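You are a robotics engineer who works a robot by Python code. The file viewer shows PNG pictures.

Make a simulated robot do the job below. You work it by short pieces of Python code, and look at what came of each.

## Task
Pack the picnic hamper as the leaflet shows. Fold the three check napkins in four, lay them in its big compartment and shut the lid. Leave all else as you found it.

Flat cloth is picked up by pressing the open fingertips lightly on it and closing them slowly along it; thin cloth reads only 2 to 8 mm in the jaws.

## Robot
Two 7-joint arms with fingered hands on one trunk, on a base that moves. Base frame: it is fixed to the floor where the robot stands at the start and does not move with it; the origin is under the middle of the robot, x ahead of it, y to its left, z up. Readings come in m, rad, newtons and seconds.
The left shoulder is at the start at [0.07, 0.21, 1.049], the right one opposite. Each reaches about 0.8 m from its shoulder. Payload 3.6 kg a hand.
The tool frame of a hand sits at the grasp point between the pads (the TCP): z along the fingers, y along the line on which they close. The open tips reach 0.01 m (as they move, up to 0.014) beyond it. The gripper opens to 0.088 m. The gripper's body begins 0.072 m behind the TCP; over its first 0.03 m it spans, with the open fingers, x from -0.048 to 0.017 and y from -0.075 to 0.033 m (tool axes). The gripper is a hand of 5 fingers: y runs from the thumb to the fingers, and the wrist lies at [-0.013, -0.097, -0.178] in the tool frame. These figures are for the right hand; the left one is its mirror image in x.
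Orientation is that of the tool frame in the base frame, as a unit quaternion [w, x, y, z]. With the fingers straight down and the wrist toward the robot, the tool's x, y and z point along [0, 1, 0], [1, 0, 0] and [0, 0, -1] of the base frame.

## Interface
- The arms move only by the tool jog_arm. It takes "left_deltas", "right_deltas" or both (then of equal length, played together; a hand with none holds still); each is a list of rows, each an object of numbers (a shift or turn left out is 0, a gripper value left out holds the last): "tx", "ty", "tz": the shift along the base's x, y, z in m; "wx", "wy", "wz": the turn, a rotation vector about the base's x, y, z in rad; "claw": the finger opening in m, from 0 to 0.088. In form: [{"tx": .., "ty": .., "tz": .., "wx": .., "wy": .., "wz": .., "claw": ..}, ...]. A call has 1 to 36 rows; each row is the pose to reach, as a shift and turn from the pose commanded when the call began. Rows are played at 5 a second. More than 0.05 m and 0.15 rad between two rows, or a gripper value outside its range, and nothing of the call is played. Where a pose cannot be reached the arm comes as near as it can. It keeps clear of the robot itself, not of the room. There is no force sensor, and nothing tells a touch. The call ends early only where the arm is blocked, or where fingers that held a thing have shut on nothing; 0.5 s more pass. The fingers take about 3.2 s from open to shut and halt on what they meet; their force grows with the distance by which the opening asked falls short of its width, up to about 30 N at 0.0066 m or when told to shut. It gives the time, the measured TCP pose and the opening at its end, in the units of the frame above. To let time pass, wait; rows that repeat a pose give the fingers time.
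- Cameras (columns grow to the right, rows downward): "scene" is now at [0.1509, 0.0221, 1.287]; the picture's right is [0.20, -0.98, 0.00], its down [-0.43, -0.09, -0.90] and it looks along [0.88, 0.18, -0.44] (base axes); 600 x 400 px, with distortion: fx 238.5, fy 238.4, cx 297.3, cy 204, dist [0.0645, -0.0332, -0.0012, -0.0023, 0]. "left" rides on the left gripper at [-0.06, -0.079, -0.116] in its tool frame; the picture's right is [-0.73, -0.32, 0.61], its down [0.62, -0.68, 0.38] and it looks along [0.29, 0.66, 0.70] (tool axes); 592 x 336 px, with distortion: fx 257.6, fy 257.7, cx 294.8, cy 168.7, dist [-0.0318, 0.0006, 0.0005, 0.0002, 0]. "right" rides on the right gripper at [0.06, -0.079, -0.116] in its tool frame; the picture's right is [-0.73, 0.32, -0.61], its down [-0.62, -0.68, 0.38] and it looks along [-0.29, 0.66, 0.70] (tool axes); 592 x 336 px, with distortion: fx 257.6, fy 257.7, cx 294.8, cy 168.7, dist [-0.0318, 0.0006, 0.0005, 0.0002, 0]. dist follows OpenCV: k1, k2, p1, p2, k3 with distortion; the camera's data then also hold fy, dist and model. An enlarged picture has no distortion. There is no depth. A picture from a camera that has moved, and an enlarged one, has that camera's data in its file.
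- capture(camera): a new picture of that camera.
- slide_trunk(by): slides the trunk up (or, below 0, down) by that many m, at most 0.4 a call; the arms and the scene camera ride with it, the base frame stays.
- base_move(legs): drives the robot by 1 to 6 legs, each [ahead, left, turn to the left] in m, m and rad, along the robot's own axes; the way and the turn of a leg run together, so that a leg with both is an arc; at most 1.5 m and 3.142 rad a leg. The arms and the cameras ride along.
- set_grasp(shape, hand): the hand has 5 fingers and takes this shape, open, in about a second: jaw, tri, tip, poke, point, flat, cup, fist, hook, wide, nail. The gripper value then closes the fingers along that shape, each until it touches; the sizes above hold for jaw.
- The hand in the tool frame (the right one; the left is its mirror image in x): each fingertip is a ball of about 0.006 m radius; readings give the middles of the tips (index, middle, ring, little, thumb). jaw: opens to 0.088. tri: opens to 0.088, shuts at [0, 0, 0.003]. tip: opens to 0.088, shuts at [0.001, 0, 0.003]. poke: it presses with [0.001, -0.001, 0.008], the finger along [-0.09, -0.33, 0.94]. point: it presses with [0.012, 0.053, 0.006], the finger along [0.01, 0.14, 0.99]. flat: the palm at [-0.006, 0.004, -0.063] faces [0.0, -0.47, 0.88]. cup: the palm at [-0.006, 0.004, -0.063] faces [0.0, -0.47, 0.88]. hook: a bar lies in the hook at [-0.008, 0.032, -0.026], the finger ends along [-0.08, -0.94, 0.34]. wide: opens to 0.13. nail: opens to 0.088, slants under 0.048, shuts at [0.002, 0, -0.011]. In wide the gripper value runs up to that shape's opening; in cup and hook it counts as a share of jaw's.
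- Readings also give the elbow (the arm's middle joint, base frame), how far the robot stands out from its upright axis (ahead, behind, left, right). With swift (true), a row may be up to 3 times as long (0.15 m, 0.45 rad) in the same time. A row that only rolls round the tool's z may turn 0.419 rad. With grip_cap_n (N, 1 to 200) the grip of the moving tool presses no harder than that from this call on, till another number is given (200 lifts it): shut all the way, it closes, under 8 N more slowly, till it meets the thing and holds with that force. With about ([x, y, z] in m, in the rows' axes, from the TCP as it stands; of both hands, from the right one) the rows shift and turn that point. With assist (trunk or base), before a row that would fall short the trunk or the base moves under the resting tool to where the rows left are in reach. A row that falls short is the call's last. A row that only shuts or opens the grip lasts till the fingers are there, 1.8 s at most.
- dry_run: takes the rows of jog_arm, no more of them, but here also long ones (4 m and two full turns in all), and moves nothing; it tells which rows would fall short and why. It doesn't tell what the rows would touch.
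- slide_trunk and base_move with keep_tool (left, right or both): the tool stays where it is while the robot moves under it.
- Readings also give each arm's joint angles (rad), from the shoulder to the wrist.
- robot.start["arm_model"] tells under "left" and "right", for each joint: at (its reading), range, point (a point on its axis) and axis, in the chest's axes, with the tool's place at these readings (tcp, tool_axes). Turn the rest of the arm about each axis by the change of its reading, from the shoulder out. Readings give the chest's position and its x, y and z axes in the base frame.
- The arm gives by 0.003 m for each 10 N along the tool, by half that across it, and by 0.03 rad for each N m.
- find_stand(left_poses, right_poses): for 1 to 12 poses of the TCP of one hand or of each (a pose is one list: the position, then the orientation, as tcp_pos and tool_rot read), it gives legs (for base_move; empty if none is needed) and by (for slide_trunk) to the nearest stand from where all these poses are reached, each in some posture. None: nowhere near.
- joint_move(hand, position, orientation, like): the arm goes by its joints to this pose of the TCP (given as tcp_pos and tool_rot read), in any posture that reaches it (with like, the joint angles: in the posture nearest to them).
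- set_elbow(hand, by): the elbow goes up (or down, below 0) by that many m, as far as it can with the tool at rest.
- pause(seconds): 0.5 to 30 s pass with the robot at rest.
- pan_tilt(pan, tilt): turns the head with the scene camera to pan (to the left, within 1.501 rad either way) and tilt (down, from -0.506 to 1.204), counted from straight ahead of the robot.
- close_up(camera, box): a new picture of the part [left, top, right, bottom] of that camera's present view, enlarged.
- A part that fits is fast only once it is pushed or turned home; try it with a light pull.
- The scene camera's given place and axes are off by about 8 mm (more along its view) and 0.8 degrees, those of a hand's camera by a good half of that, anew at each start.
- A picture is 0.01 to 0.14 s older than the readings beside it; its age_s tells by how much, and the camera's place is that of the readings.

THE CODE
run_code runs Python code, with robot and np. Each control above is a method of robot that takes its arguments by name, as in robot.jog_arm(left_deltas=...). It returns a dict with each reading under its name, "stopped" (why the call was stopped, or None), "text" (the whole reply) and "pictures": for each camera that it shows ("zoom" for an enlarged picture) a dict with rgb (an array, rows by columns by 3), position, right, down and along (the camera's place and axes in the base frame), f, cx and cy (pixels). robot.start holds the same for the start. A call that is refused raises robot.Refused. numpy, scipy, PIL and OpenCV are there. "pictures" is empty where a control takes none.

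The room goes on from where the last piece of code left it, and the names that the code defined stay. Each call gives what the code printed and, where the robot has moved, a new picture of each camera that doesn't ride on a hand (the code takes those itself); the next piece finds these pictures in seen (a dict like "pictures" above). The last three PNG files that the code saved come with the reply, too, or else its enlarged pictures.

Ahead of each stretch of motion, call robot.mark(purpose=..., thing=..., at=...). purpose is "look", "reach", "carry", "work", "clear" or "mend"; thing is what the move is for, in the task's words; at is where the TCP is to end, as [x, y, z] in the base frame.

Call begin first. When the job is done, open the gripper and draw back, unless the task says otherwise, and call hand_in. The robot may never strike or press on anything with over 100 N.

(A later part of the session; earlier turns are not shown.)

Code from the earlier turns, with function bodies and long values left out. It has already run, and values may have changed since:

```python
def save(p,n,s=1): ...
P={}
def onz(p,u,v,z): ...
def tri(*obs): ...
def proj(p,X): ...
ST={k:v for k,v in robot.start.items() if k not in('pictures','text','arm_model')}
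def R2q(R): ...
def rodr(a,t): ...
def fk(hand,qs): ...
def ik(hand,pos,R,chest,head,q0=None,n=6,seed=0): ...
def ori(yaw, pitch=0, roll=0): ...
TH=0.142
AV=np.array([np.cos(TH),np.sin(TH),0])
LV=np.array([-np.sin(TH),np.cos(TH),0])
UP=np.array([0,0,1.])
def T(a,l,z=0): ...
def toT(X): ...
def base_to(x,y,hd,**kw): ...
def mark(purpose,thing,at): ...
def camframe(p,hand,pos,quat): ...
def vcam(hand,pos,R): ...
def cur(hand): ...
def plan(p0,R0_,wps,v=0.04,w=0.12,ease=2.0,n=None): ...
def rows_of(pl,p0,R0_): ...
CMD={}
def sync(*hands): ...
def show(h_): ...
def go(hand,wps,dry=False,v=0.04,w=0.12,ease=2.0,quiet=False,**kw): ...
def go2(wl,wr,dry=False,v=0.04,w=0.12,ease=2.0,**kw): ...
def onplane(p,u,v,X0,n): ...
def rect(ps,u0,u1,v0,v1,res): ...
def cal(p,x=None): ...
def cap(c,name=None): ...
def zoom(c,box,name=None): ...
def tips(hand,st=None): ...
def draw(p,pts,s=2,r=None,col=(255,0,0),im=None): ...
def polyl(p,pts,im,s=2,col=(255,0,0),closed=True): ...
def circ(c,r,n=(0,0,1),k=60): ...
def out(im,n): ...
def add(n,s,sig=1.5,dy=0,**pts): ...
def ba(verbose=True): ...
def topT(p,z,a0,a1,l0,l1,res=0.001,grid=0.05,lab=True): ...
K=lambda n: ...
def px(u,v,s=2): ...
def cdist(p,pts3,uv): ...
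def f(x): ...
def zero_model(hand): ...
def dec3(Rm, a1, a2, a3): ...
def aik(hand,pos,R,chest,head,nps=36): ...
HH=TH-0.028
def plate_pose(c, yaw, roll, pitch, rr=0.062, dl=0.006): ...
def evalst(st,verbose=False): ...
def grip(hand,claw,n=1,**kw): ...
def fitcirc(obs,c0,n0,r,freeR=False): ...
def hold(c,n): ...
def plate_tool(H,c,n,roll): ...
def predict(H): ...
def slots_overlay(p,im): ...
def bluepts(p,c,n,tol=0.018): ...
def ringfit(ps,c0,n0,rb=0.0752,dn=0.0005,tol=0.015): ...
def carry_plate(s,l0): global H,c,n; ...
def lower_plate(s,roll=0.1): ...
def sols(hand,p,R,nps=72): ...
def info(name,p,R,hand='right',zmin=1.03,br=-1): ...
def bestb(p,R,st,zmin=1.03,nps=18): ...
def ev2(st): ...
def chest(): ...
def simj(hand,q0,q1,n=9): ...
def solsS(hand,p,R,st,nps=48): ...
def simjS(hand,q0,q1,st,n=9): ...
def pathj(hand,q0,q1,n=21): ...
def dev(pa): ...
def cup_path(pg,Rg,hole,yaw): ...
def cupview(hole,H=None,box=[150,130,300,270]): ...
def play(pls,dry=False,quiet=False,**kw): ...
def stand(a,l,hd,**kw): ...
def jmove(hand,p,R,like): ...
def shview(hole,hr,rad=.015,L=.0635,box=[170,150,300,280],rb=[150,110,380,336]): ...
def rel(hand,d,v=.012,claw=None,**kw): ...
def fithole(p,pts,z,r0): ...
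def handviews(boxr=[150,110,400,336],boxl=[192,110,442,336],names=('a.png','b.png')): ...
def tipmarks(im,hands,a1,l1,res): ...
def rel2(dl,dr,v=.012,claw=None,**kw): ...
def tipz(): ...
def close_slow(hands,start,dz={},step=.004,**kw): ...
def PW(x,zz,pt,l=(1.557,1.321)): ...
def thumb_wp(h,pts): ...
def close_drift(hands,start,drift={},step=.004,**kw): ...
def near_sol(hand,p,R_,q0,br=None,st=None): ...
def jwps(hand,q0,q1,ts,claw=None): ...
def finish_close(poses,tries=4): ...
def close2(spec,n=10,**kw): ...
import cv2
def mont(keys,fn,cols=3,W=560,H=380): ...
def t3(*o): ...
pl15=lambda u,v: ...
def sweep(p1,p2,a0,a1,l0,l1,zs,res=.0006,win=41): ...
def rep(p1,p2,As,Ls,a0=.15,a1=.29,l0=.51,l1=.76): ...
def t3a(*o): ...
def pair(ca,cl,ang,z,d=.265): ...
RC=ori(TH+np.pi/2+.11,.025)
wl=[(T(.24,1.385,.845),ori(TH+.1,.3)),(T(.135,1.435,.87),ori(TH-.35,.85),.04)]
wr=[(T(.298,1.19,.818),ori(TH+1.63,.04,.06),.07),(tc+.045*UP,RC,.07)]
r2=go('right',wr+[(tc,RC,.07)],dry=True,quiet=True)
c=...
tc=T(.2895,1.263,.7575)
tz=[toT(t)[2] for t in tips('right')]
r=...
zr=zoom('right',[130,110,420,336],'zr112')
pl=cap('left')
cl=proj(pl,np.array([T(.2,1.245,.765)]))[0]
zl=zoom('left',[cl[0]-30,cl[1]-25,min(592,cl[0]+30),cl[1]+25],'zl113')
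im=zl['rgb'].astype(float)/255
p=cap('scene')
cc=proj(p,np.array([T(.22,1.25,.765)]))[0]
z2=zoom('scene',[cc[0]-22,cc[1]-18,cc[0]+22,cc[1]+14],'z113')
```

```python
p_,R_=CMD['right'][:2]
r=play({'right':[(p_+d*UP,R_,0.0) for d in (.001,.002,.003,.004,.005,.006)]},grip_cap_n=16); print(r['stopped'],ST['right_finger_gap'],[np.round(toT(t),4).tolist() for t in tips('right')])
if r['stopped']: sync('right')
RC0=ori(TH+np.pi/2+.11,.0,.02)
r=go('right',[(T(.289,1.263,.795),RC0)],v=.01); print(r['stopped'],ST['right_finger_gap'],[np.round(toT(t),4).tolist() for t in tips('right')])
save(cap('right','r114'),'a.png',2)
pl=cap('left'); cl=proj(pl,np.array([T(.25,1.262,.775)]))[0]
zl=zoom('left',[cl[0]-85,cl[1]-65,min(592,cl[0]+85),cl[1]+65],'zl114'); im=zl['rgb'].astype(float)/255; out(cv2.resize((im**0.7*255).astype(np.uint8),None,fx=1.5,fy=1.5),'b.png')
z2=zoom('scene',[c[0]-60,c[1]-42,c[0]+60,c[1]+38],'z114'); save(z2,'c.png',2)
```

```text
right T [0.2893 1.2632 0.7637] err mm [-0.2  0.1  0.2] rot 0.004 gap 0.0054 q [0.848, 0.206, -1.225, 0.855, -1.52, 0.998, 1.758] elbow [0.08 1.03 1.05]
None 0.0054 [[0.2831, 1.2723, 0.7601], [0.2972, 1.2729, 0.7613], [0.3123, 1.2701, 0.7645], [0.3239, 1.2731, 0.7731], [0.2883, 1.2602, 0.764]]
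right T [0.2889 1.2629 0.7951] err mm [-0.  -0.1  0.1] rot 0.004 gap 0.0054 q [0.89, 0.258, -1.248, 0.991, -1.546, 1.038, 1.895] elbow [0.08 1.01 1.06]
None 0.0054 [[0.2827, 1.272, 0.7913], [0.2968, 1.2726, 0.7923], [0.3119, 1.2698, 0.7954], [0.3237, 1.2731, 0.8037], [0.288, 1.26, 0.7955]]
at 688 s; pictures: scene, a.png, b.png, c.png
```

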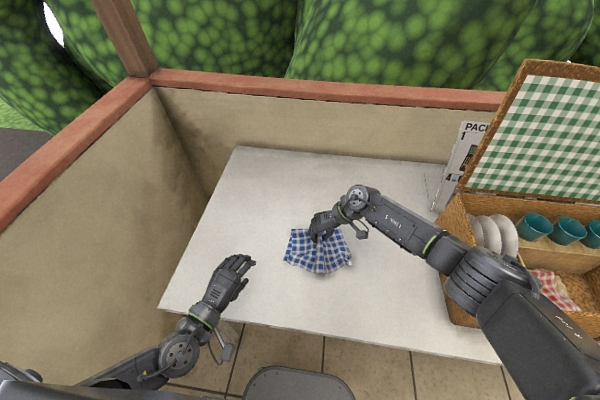

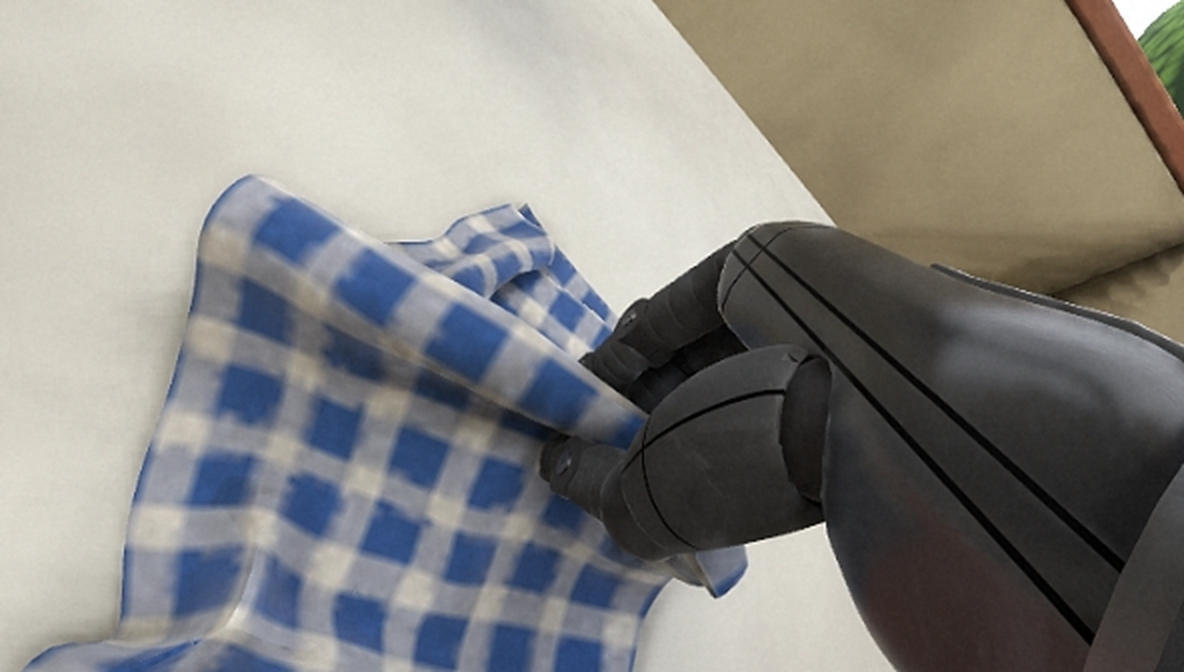

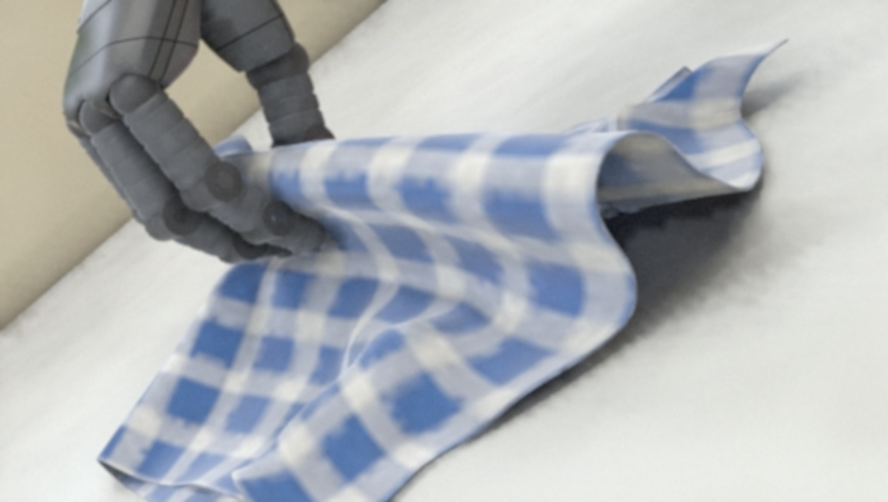

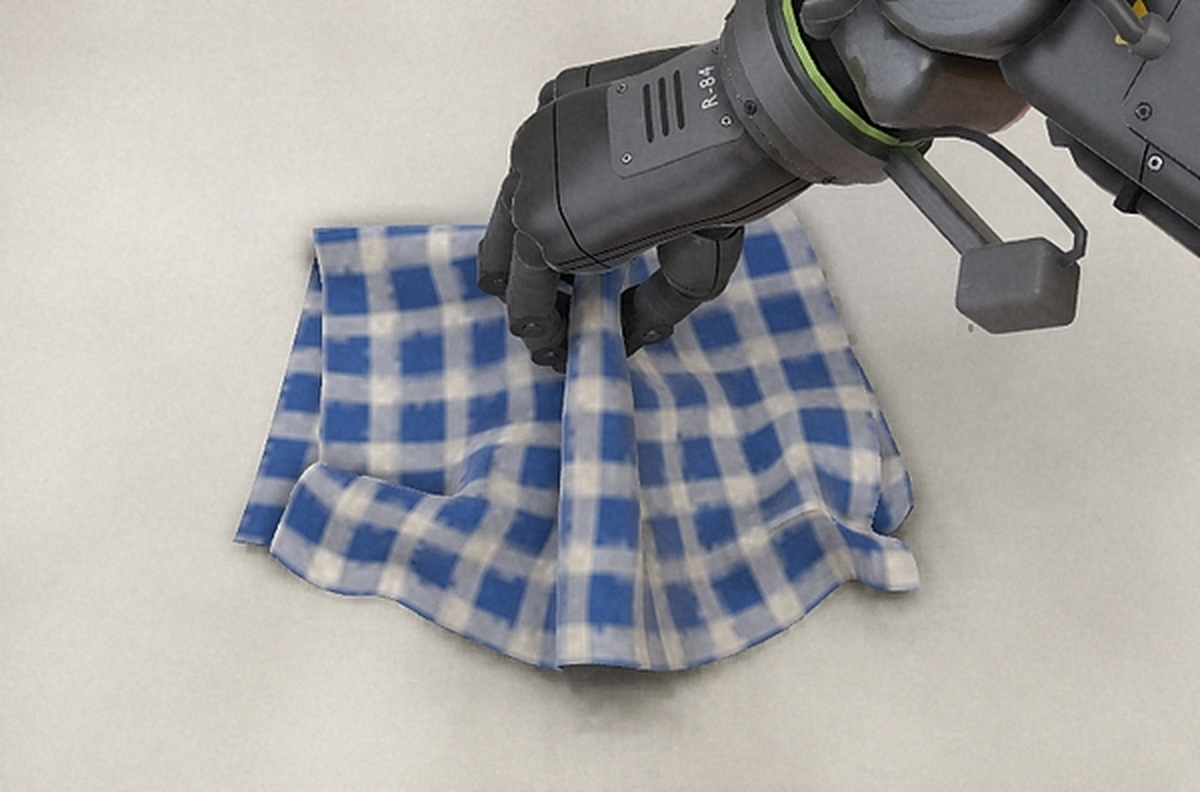

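```python
A=topT(P['z112'],0.755,0.17,0.38,1.12,1.41,res=0.0004,grid=0.025);B=topT(P['z114'],0.755,0.17,0.38,1.12,1.41,res=0.0004,grid=0.025)
out(np.hstack([A,B]),'c.png')
zr=zoom('right',[290,230,410,320],'zr114'); im=zr['rgb'].astype(float)/255; out((im**0.7*255).astype(np.uint8),'a.png')
pl=cap('left'); cl=proj(pl,np.array([T(.215,1.25,.77)]))[0]; print(toT(pl['position']))
zl=zoom('left',[cl[0]-35,cl[1]-28,min(592,cl[0]+35),cl[1]+28],'zl115'); im=zl['rgb'].astype(float)/255; out(cv2.resize((im**0.45*255).astype(np.uint8),None,fx=1.8,fy=1.8),'b.png')
```

```text
[-0.0167  1.4258  0.8846]
at 688 s; pictures: c.png, a.png, b.png
```

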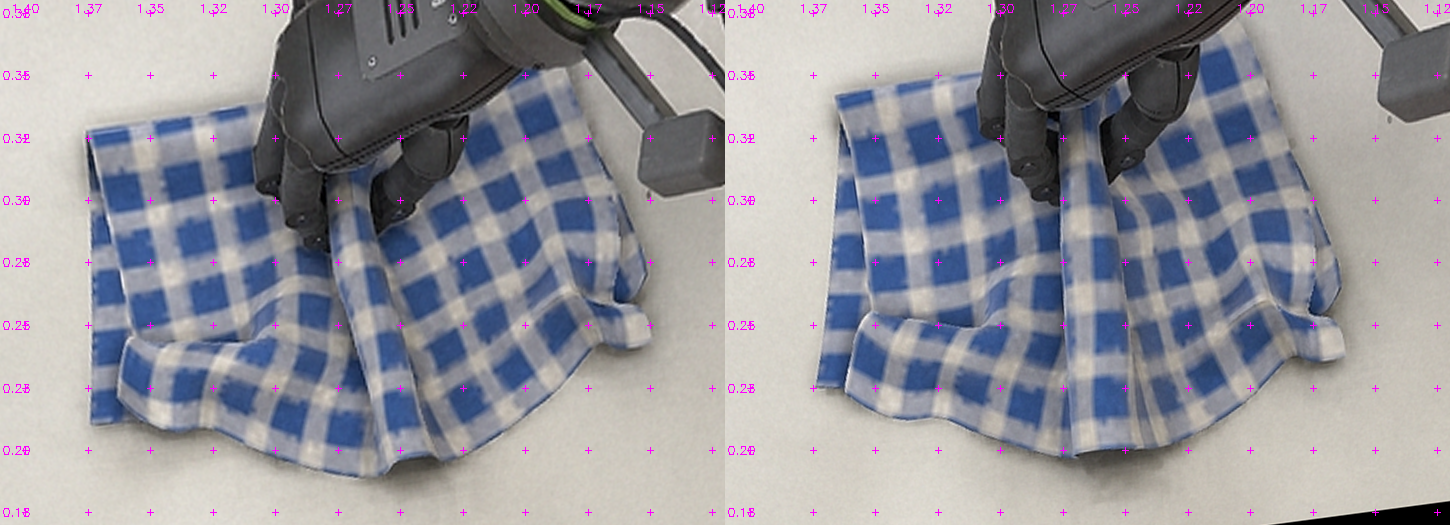

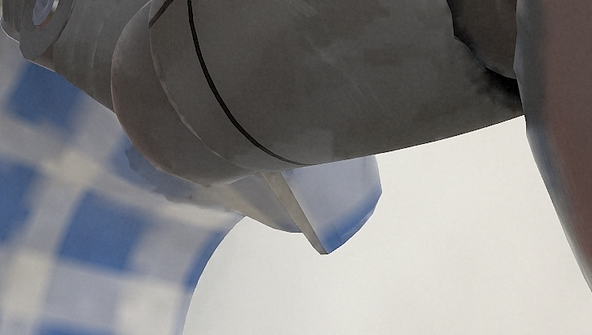

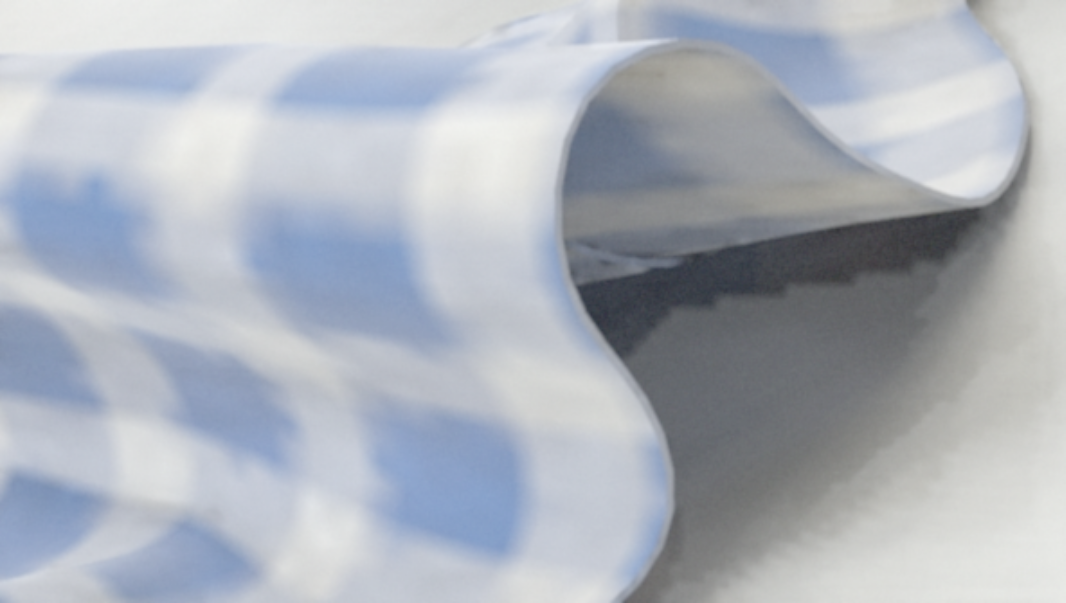

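```python
ok=False
for yw,pt in [(.25,1.0),(.1,1.0),(.1,.9)]:
    RL=ori(TH+yw,pt); off=RL.apply([-0.06,-0.079,-0.116]); pt_=T(-0.01,1.27,0.803)-off
    print(toT(pt_), 'along',np.round([RL.apply([.29,.66,.7])@v for v in (AV,LV,UP)],2))
    wl=[(T(.125,1.41,.845),ori(TH-.1,.92),.02),(pt_,RL,.02)]
    r=go('left',wl,dry=True,v=.03,quiet=True); print(r['text'][:200])
    if 'every row is in reach' in r['text']: ok=True;break
if ok:
    mark('look','blue check napkin (are both layers in the pinch)',pt_)
    r=go('left',wl,v=.03)
    pl=cap('left','l116'); save(pl,'a.png',2); cl=proj(pl,np.array([T(.22,1.26,.785)]))[0]; print(cl)
    zl=zoom('left',[cl[0]-60,cl[1]-45,min(592,cl[0]+60),cl[1]+45],'zl116'); im=zl['rgb'].astype(float)/255; out(cv2.resize((im**0.55*255).astype(np.uint8),None,fx=2,fy=2),'b.png')
```

```text
[0.1111 1.3628 0.8068] along [0.84 0.51 0.18]
dry 8 rows: every row is in reach
left fingertips at the last pose, as now bent (base frame): [[0.613, 1.217, 0.827], [0.607, 1.23, 0.827], [0.6, 1.242, 0.829], [0.588, 1.251, 0.836], [0.584, 1.21, 0.784]]
every row is in reach
left fingertips at the last pose, as now bent (base frame): [[0.613, 1.217, 0.827], [0.607, 1.23, 0.827], [0.6, 1.242, 0.829], [0.588, 1.251, 0.836], [0.584, 1.21, 0.784]]
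left T [0.1106 1.3626 0.8078] err mm [-0.4 -0.3  1. ] rot 0.003 gap 0.0211 q [-0.452, 0.154, -0.721, 1.602, -2.063, -1.138, 2.059] elbow [-0.26  1.52  0.96]
[475.0965 117.454 ]
at 690 s; pictures: scene, a.png, b.png
```

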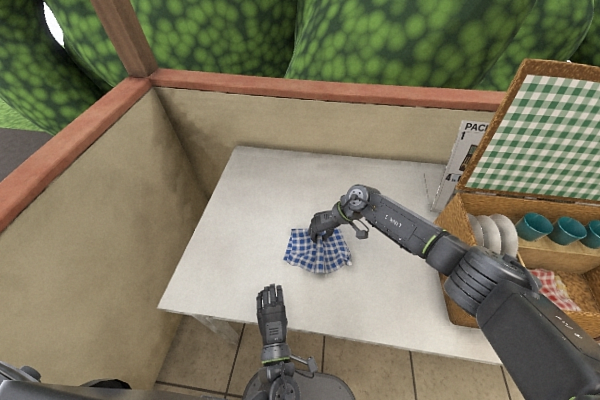

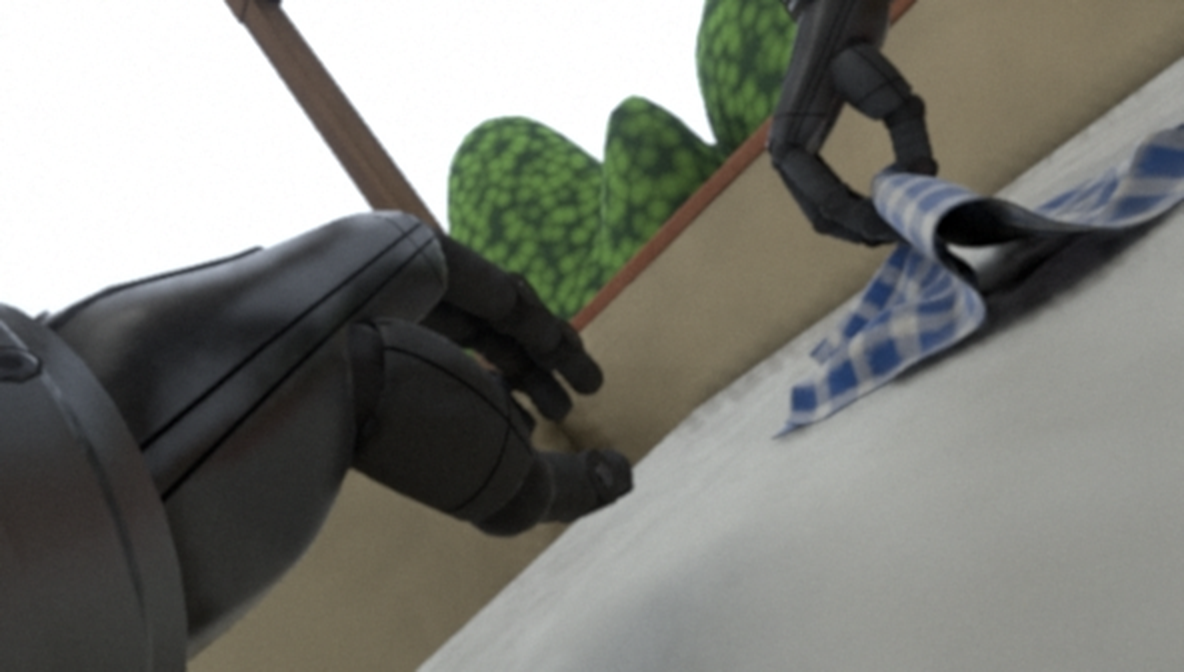

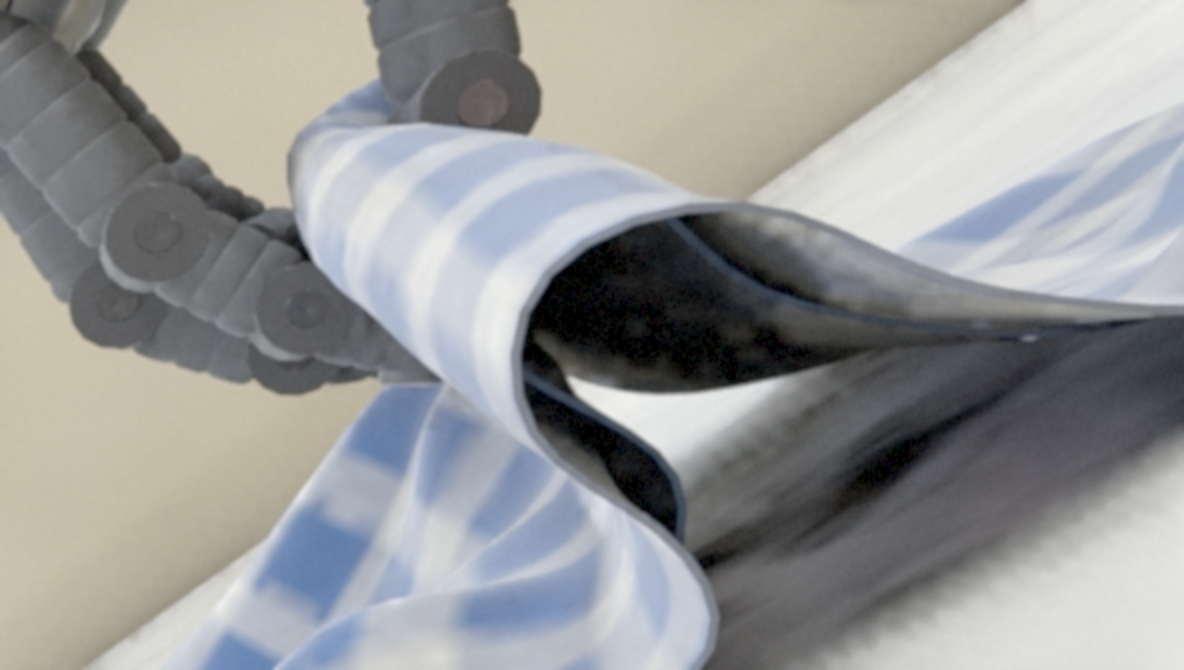

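```python
mark('work','blue check napkin (second fold)',T(.289,1.263,.86))
r=go('right',[(T(.289,1.263,.86),RC0)],v=.012); print(r['stopped'],ST['right_finger_gap'])
pl=cap('left','l117'); cl=proj(pl,np.array([T(.24,1.26,.82)]))[0]; print(cl)
zl=zoom('left',[cl[0]-100,max(0,cl[1]-70),min(592,cl[0]+100),cl[1]+90],'zl117'); im=zl['rgb'].astype(float)/255; out(cv2.resize((im**0.6*255).astype(np.uint8),None,fx=1.7,fy=1.7),'b.png')
save(cap('right','r117'),'a.png',2)
z2=zoom('scene',[c[0]-60,c[1]-52,c[0]+60,c[1]+28],'z117'); save(z2,'c.png',2)
```

```text
right T [0.2882 1.2625 0.8603] err mm [-0.7 -0.6  0.3] rot 0.004 gap 0.0051 q [0.967, 0.351, -1.246, 1.215, -1.559, 1.105, 2.08] elbow [0.09 0.98 1.09]
None 0.0051
[442.2296  84.8376]
at 693 s; pictures: scene, b.png, a.png, c.png
```

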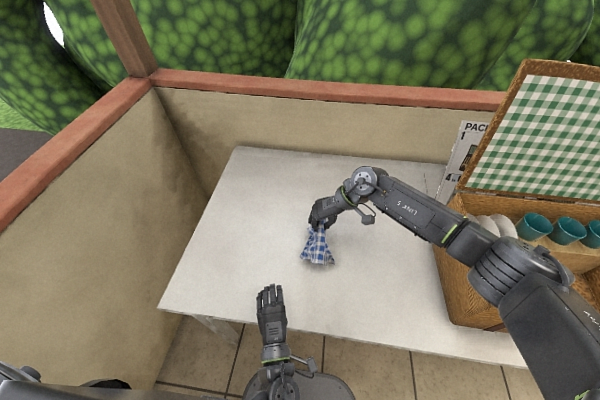

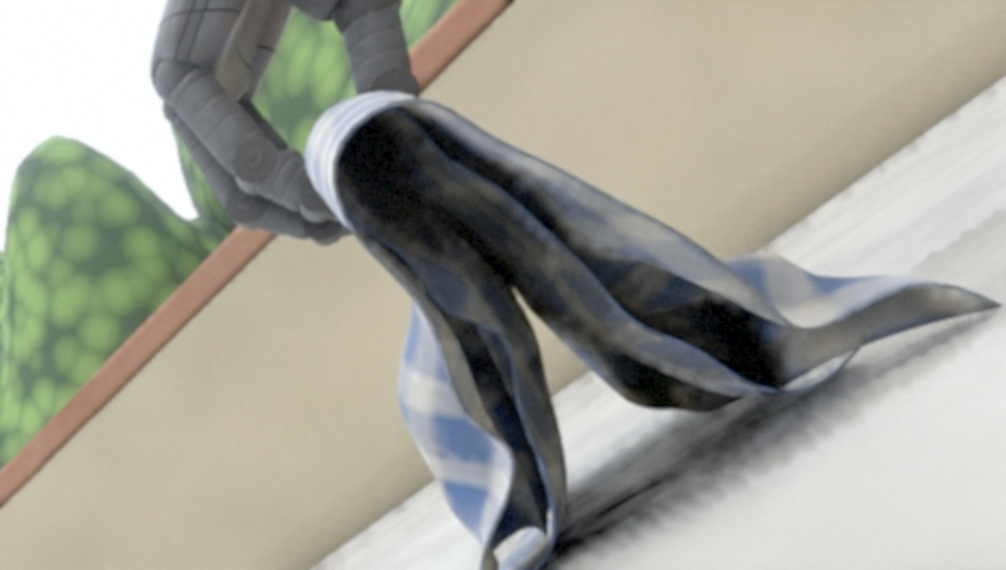

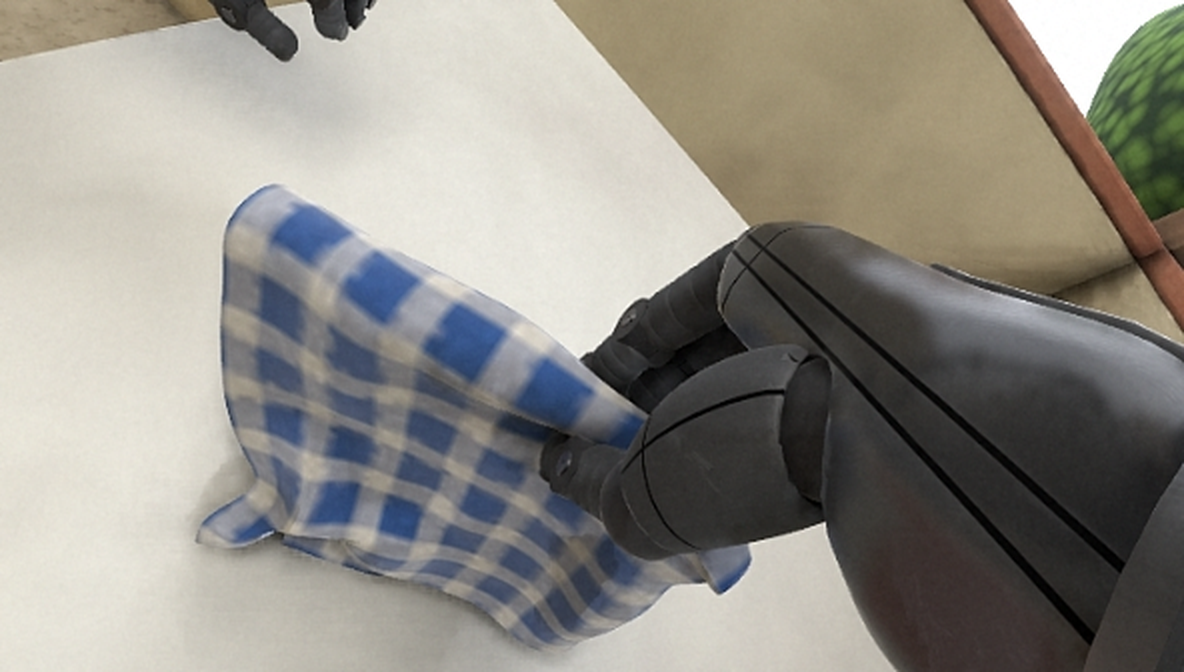

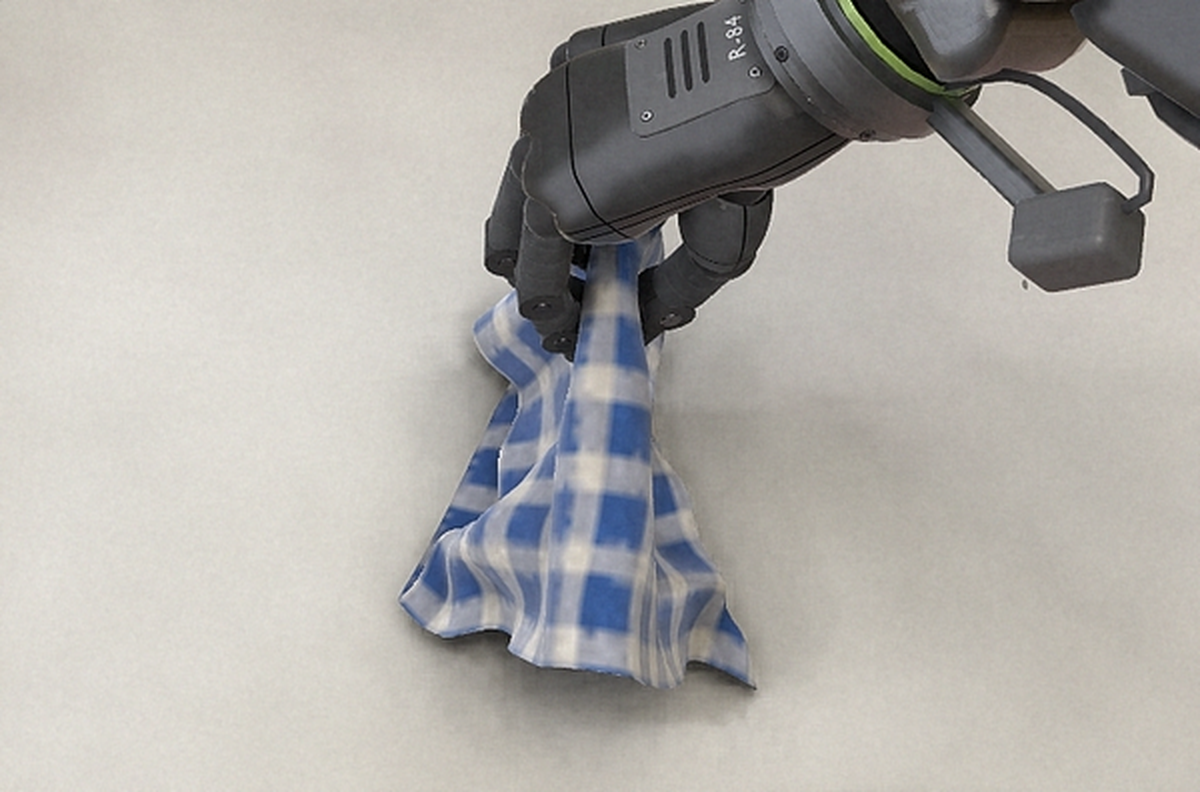

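```python
mark('carry','blue check napkin',T(.275,1.24,.94))
wp=[(T(.288,1.262,.895),RC0,None,.015),(T(.278,1.243,.94),ori(TH+np.pi/2+.11,0,.06),None,.02)]
r=go('right',wp,dry=True,quiet=True); print(r['text'][:40])
if 'every row is in reach' in r['text']:
    r=go('right',wp); print(r['stopped'],ST['right_finger_gap'])
save(cap('right','r118'),'a.png',2)
pl=cap('left'); cl=proj(pl,np.array([T(.25,1.243,.89)]))[0]; print(cl)
zl=zoom('left',[max(0,cl[0]-110),0,min(592,cl[0]+110),150],'zl118'); im=zl['rgb'].astype(float)/255; out(cv2.resize((im**0.6*255).astype(np.uint8),None,fx=2,fy=2),'b.png')
p=cap('scene'); c2=proj(p,np.array([T(.26,1.243,.89)]))[0]
z2=zoom('scene',[c2[0]-57,c2[1]-38,c2[0]+57,c2[1]+38],'z118'); save(z2,'c.png',2)
```

```text
dry 7 rows: every row is in reach
right fingertips at the last pose, as now bent (base frame): [[0.77, 1.128, 0.937], [0.784, 1.13, 0.937], [0.799, 1.129, 0.939], [0.812, 1.135, 0.948], [0.778, 1.117, 0.94]]
every row is in reach
right fingertips a
right T [0.2781 1.2423 0.9401] err mm [ 0.2 -0.6  0.1] rot 0.003 gap 0.0051 q [1.1, 0.476, -1.26, 1.424, -1.461, 1.197, 2.241] elbow [0.1  0.95 1.13]
None 0.0051
[403.7165  12.8797]
at 695 s; pictures: scene, a.png, b.png, c.png
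```

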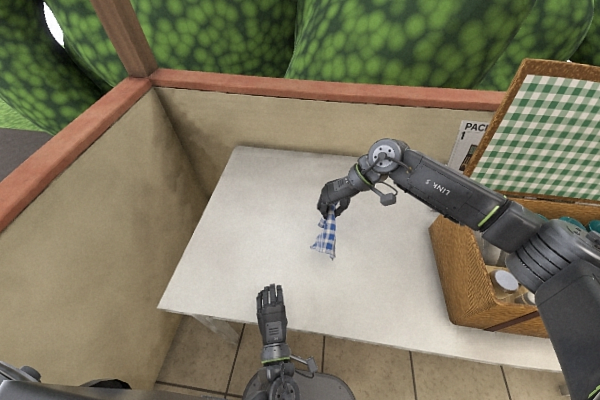

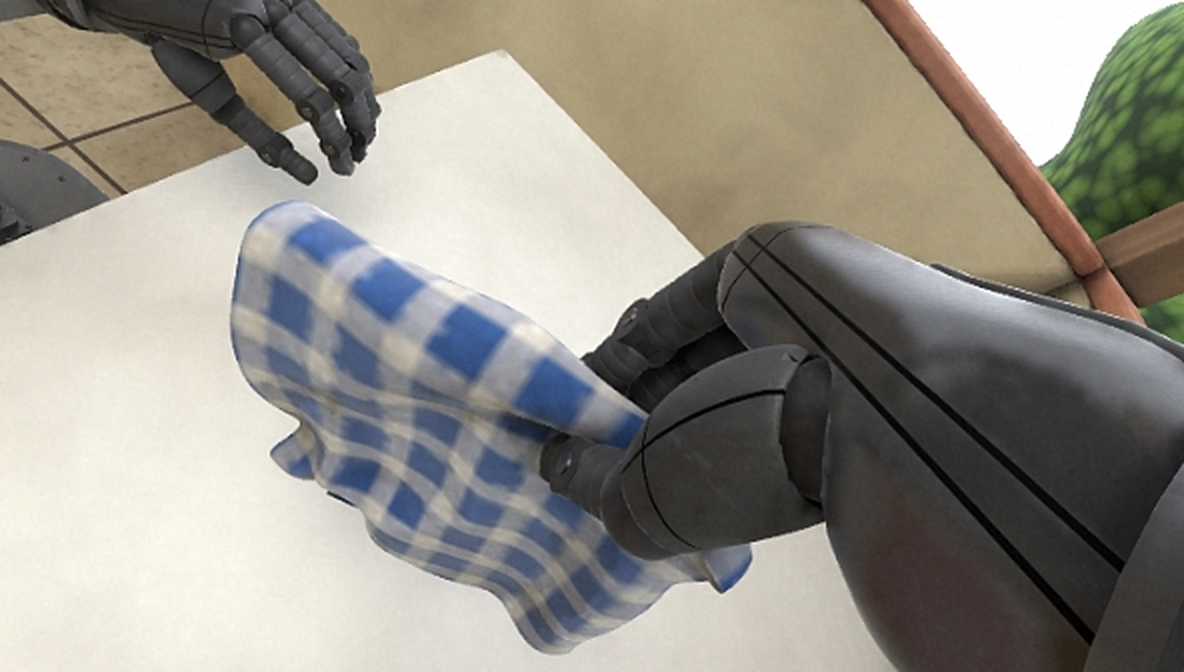

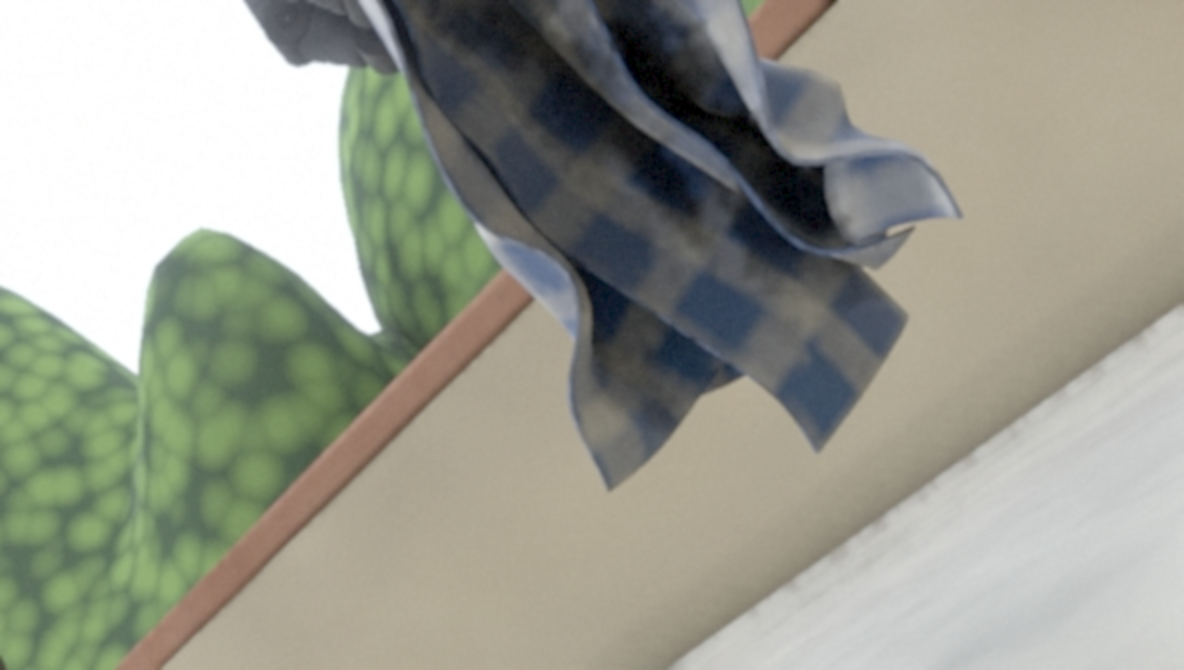

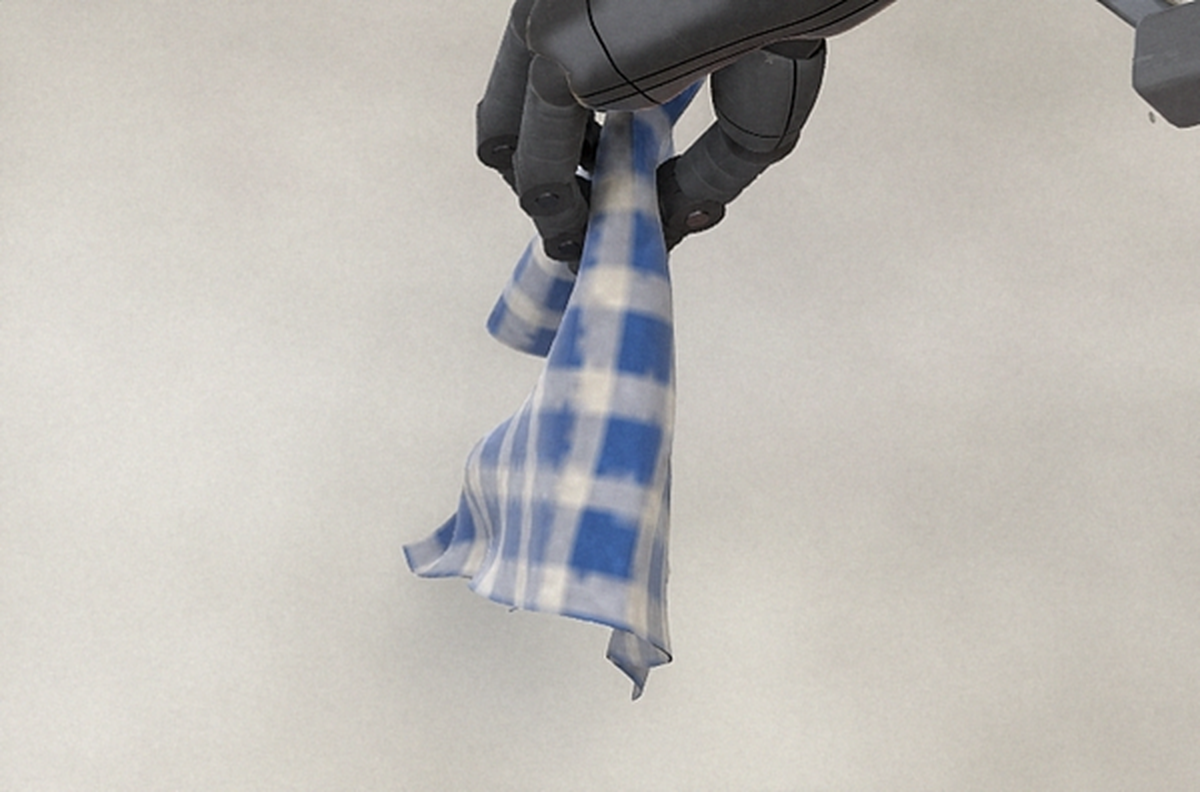

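```python
tcp=toT(cur('right')[0]); print('tcp',tcp)
def t3(*o):
    X,e=tri(*o); return np.round(toT(X)-tcp,3),e
Z,Rr,L=P['z118'],P['r118'],P['zl118']
print('ridge near',t3((Z,*px(580,617)),(Rr,*px(280,203))))
print('right outer corner',t3((Z,*px(637,698)),(L,*px(960,217)),(Rr,*px(272,452))))
print('left outer corner',t3((Z,*px(404,548)),(L,*px(610,489))))
print('left inner corner',t3((Z,*px(512,610)),(L,*px(819,450))))
print('left far (spine) corner',t3((Z,*px(490,330)),(L,*px(745,376))),t3((Z,*px(490,330)),(L,*px(705,392))))
print('right far corner',[np.round(toT(onz(Rr,*px(560,654),tcp[2]-d))-tcp,3).tolist() for d in (.1,.11,.12)])
print('ridge far',[np.round(toT(onz(Rr,*px(750,555),tcp[2]+d))-tcp,3).tolist() for d in (.02,.03,.04)],[np.round(toT(onz(Z,*px(700,85),tcp[2]+d))-tcp,3).tolist() for d in (.02,.03,.04)])
print('L bottom',[np.round(toT(onplane(L,*px(907,318),T(tcp[0]+da,0,0),AV))-tcp,3).tolist() for da in (-.03,0,.03)])
```

```text
tcp [0.2781 1.2423 0.9401]
ridge near (array([-0.103,  0.005, -0.013]), [0.0055, 0.0055])
right outer corner (array([-0.067, -0.018, -0.121]), [0.0034, 0.0027, 0.006])
left outer corner (array([-0.032,  0.05 , -0.115]), [0.0016, 0.0016])
left inner corner (array([-0.037,  0.019, -0.135]), [0.0012, 0.0012])
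left far (spine) corner (array([ 0.039,  0.024, -0.109]), [0.0096, 0.0096]) (array([ 0.037,  0.028, -0.106]), [0.0054, 0.0054])
right far corner [[0.077, -0.023, -0.1], [0.082, -0.02, -0.11], [0.087, -0.017, -0.12]]
ridge far [[0.052, -0.008, 0.02], [0.043, -0.016, 0.03], [0.033, -0.023, 0.04]] [[0.033, -0.01, 0.02], [0.025, -0.009, 0.03], [0.017, -0.008, 0.04]]
L bottom [[-0.03, -0.007, -0.125], [0.0, -0.011, -0.124], [0.03, -0.015, -0.123]]
at 695 s; pictures: none, as the robot has not moved
```

```python
mont(['z80','zl80','z81','z82','r82','z83','r83','z84','z85'],'m.png',cols=3,W=600,H=400)
out(topT(P['z85'],0.775,0.09,0.31,0.49,0.77,res=0.0003,grid=0.025),'t.png')
```

```text
at 695 s; pictures: m.png, t.png
```

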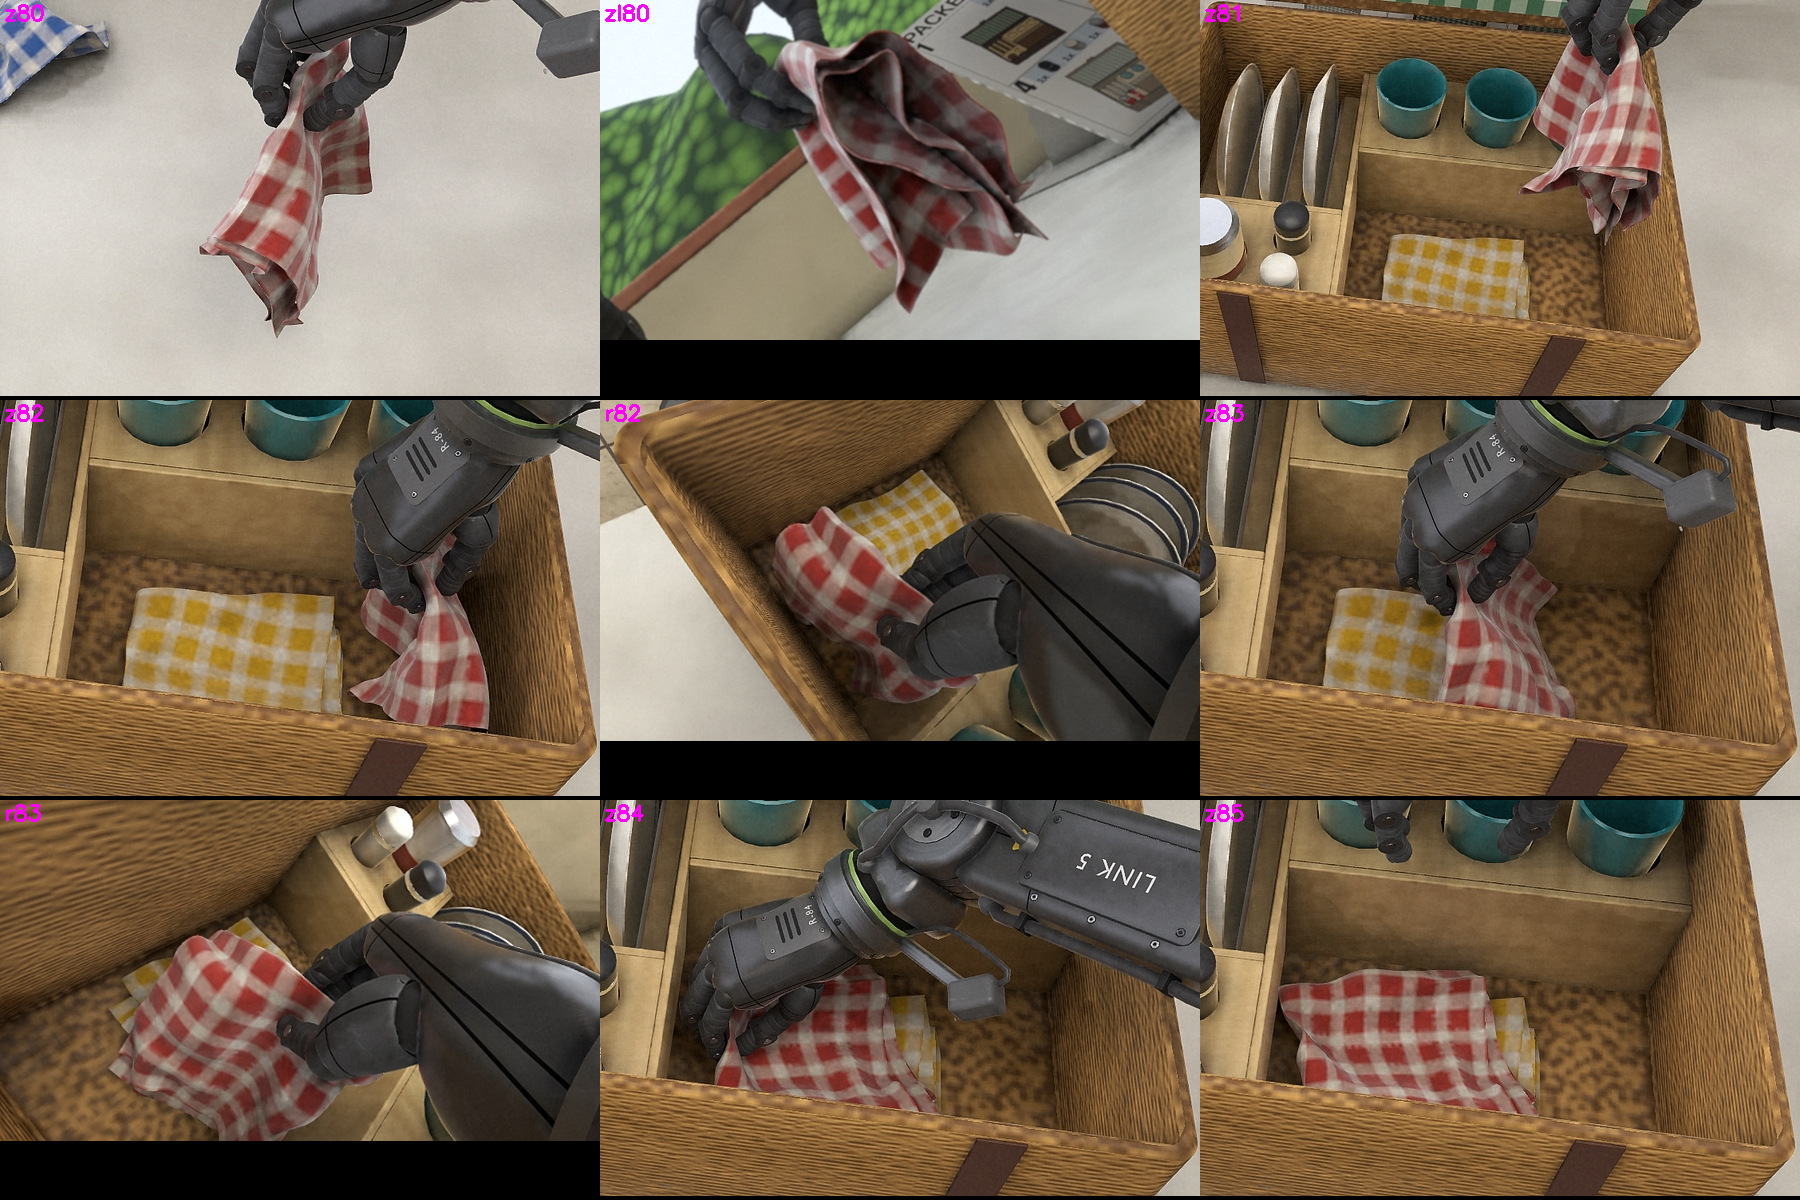

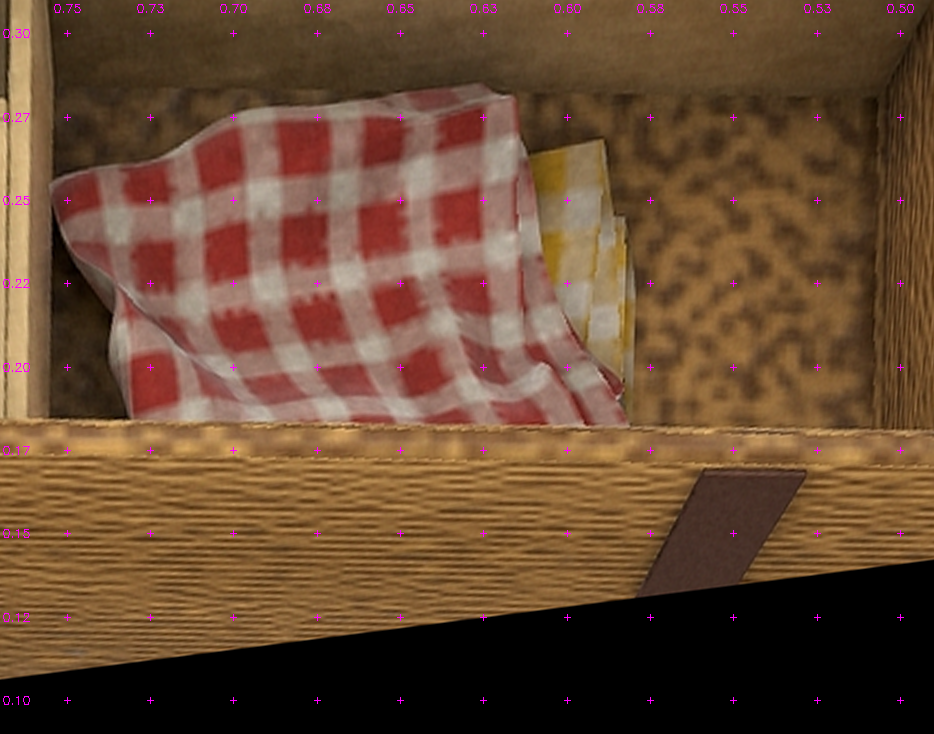

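```python
YB=HH+np.pi/2+.18
wr=[(T(.276,1.195,1.03),ori(YB-.02,0,.11)),(T(.274,1.148,1.10),ori(YB,0,.16))]
wl=[(T(.13,1.44,.87),ori(TH+.1,.9)),(T(.205,1.57,.99),ori(TH,.8))]
r=go2(wl,wr,dry=True,v=.03,quiet=True); print(r['text'][:200])
if 'every row is in reach' in r['text']:
    mark('carry','blue check napkin to the big compartment',T(.216,.585,1.10))
    r=go2(wl,wr,v=.03)
    if r['ok']:
        r=stand(-0.28,0.715,-0.024); show('right'); show('left')
        save(cap('right','r119'),'a.png',2); ps=cap('scene','s119')
        c2=proj(ps,np.array([T(.2,.62,.88)]))[0]
        z2=zoom('scene',[c2[0]-85,c2[1]-75,c2[0]+85,c2[1]+50],'z119'); save(z2,'c.png',2)
```

```text
dry 12 rows: every row is in reach
left fingertips at the last pose, as now bent (base frame): [[0.673, 1.43, 0.999], [0.671, 1.444, 0.999], [0.667, 1.458, 1.002], [0.659, 1.47, 1.01], [0.649, 1.432, 0.976]]
right fingertips at the last pose, as now bent (base frame): [[0.779, 1.033, 1.098], [0.793, 1.035, 1.096], [0.808, 1.036, 1.096], [0.821, 1.042, 1.104], [0.787, 1.022, 1.1]]
every row is in reach
left fingertips at the last pose, as now bent (base frame): [[0.673, 1.43, 0.999], [0.671, 1.444, 0.999], [0.667, 1.458, 1.002], [0.659, 1.47, 1.01], [0.649, 1.432, 0.976]]
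right
left T [0.2044 1.5705 0.9898] err mm [-0.6  0.4 -0.2] rot 0.006 gap 0.0211 q [-0.703, 0.974, 0.042, 2.393, -0.791, -0.646, 1.593] elbow [-0.23  1.74  1.1 ]
right T [0.2736 1.1488 1.1002] err mm [-0.5  0.8  0.2] rot 0.002 gap 0.0051 q [1.735, 0.703, -1.735, 1.468, -0.805, 1.307, 2.105] elbow [0.09 0.89 1.28]
base None [0.3004, 0.5184, 0.121] [-0.2802  0.7153]
right T [0.2145 0.5857 1.1001] err mm [0. 0. 0.] rot 0.0 gap 0.0051 q [1.735, 0.703, -1.735, 1.468, -0.805, 1.307, 2.103] elbow [0.03 0.32 1.28]
left T [0.1477 1.0081 0.9898] err mm [0. 0. 0.] rot 0.0 gap 0.0211 q [-0.705, 0.976, 0.044, 2.395, -0.789, -0.648, 1.592] elbow [-0.29  1.18  1.1 ]
at 704 s; pictures: scene, a.png, c.png
```

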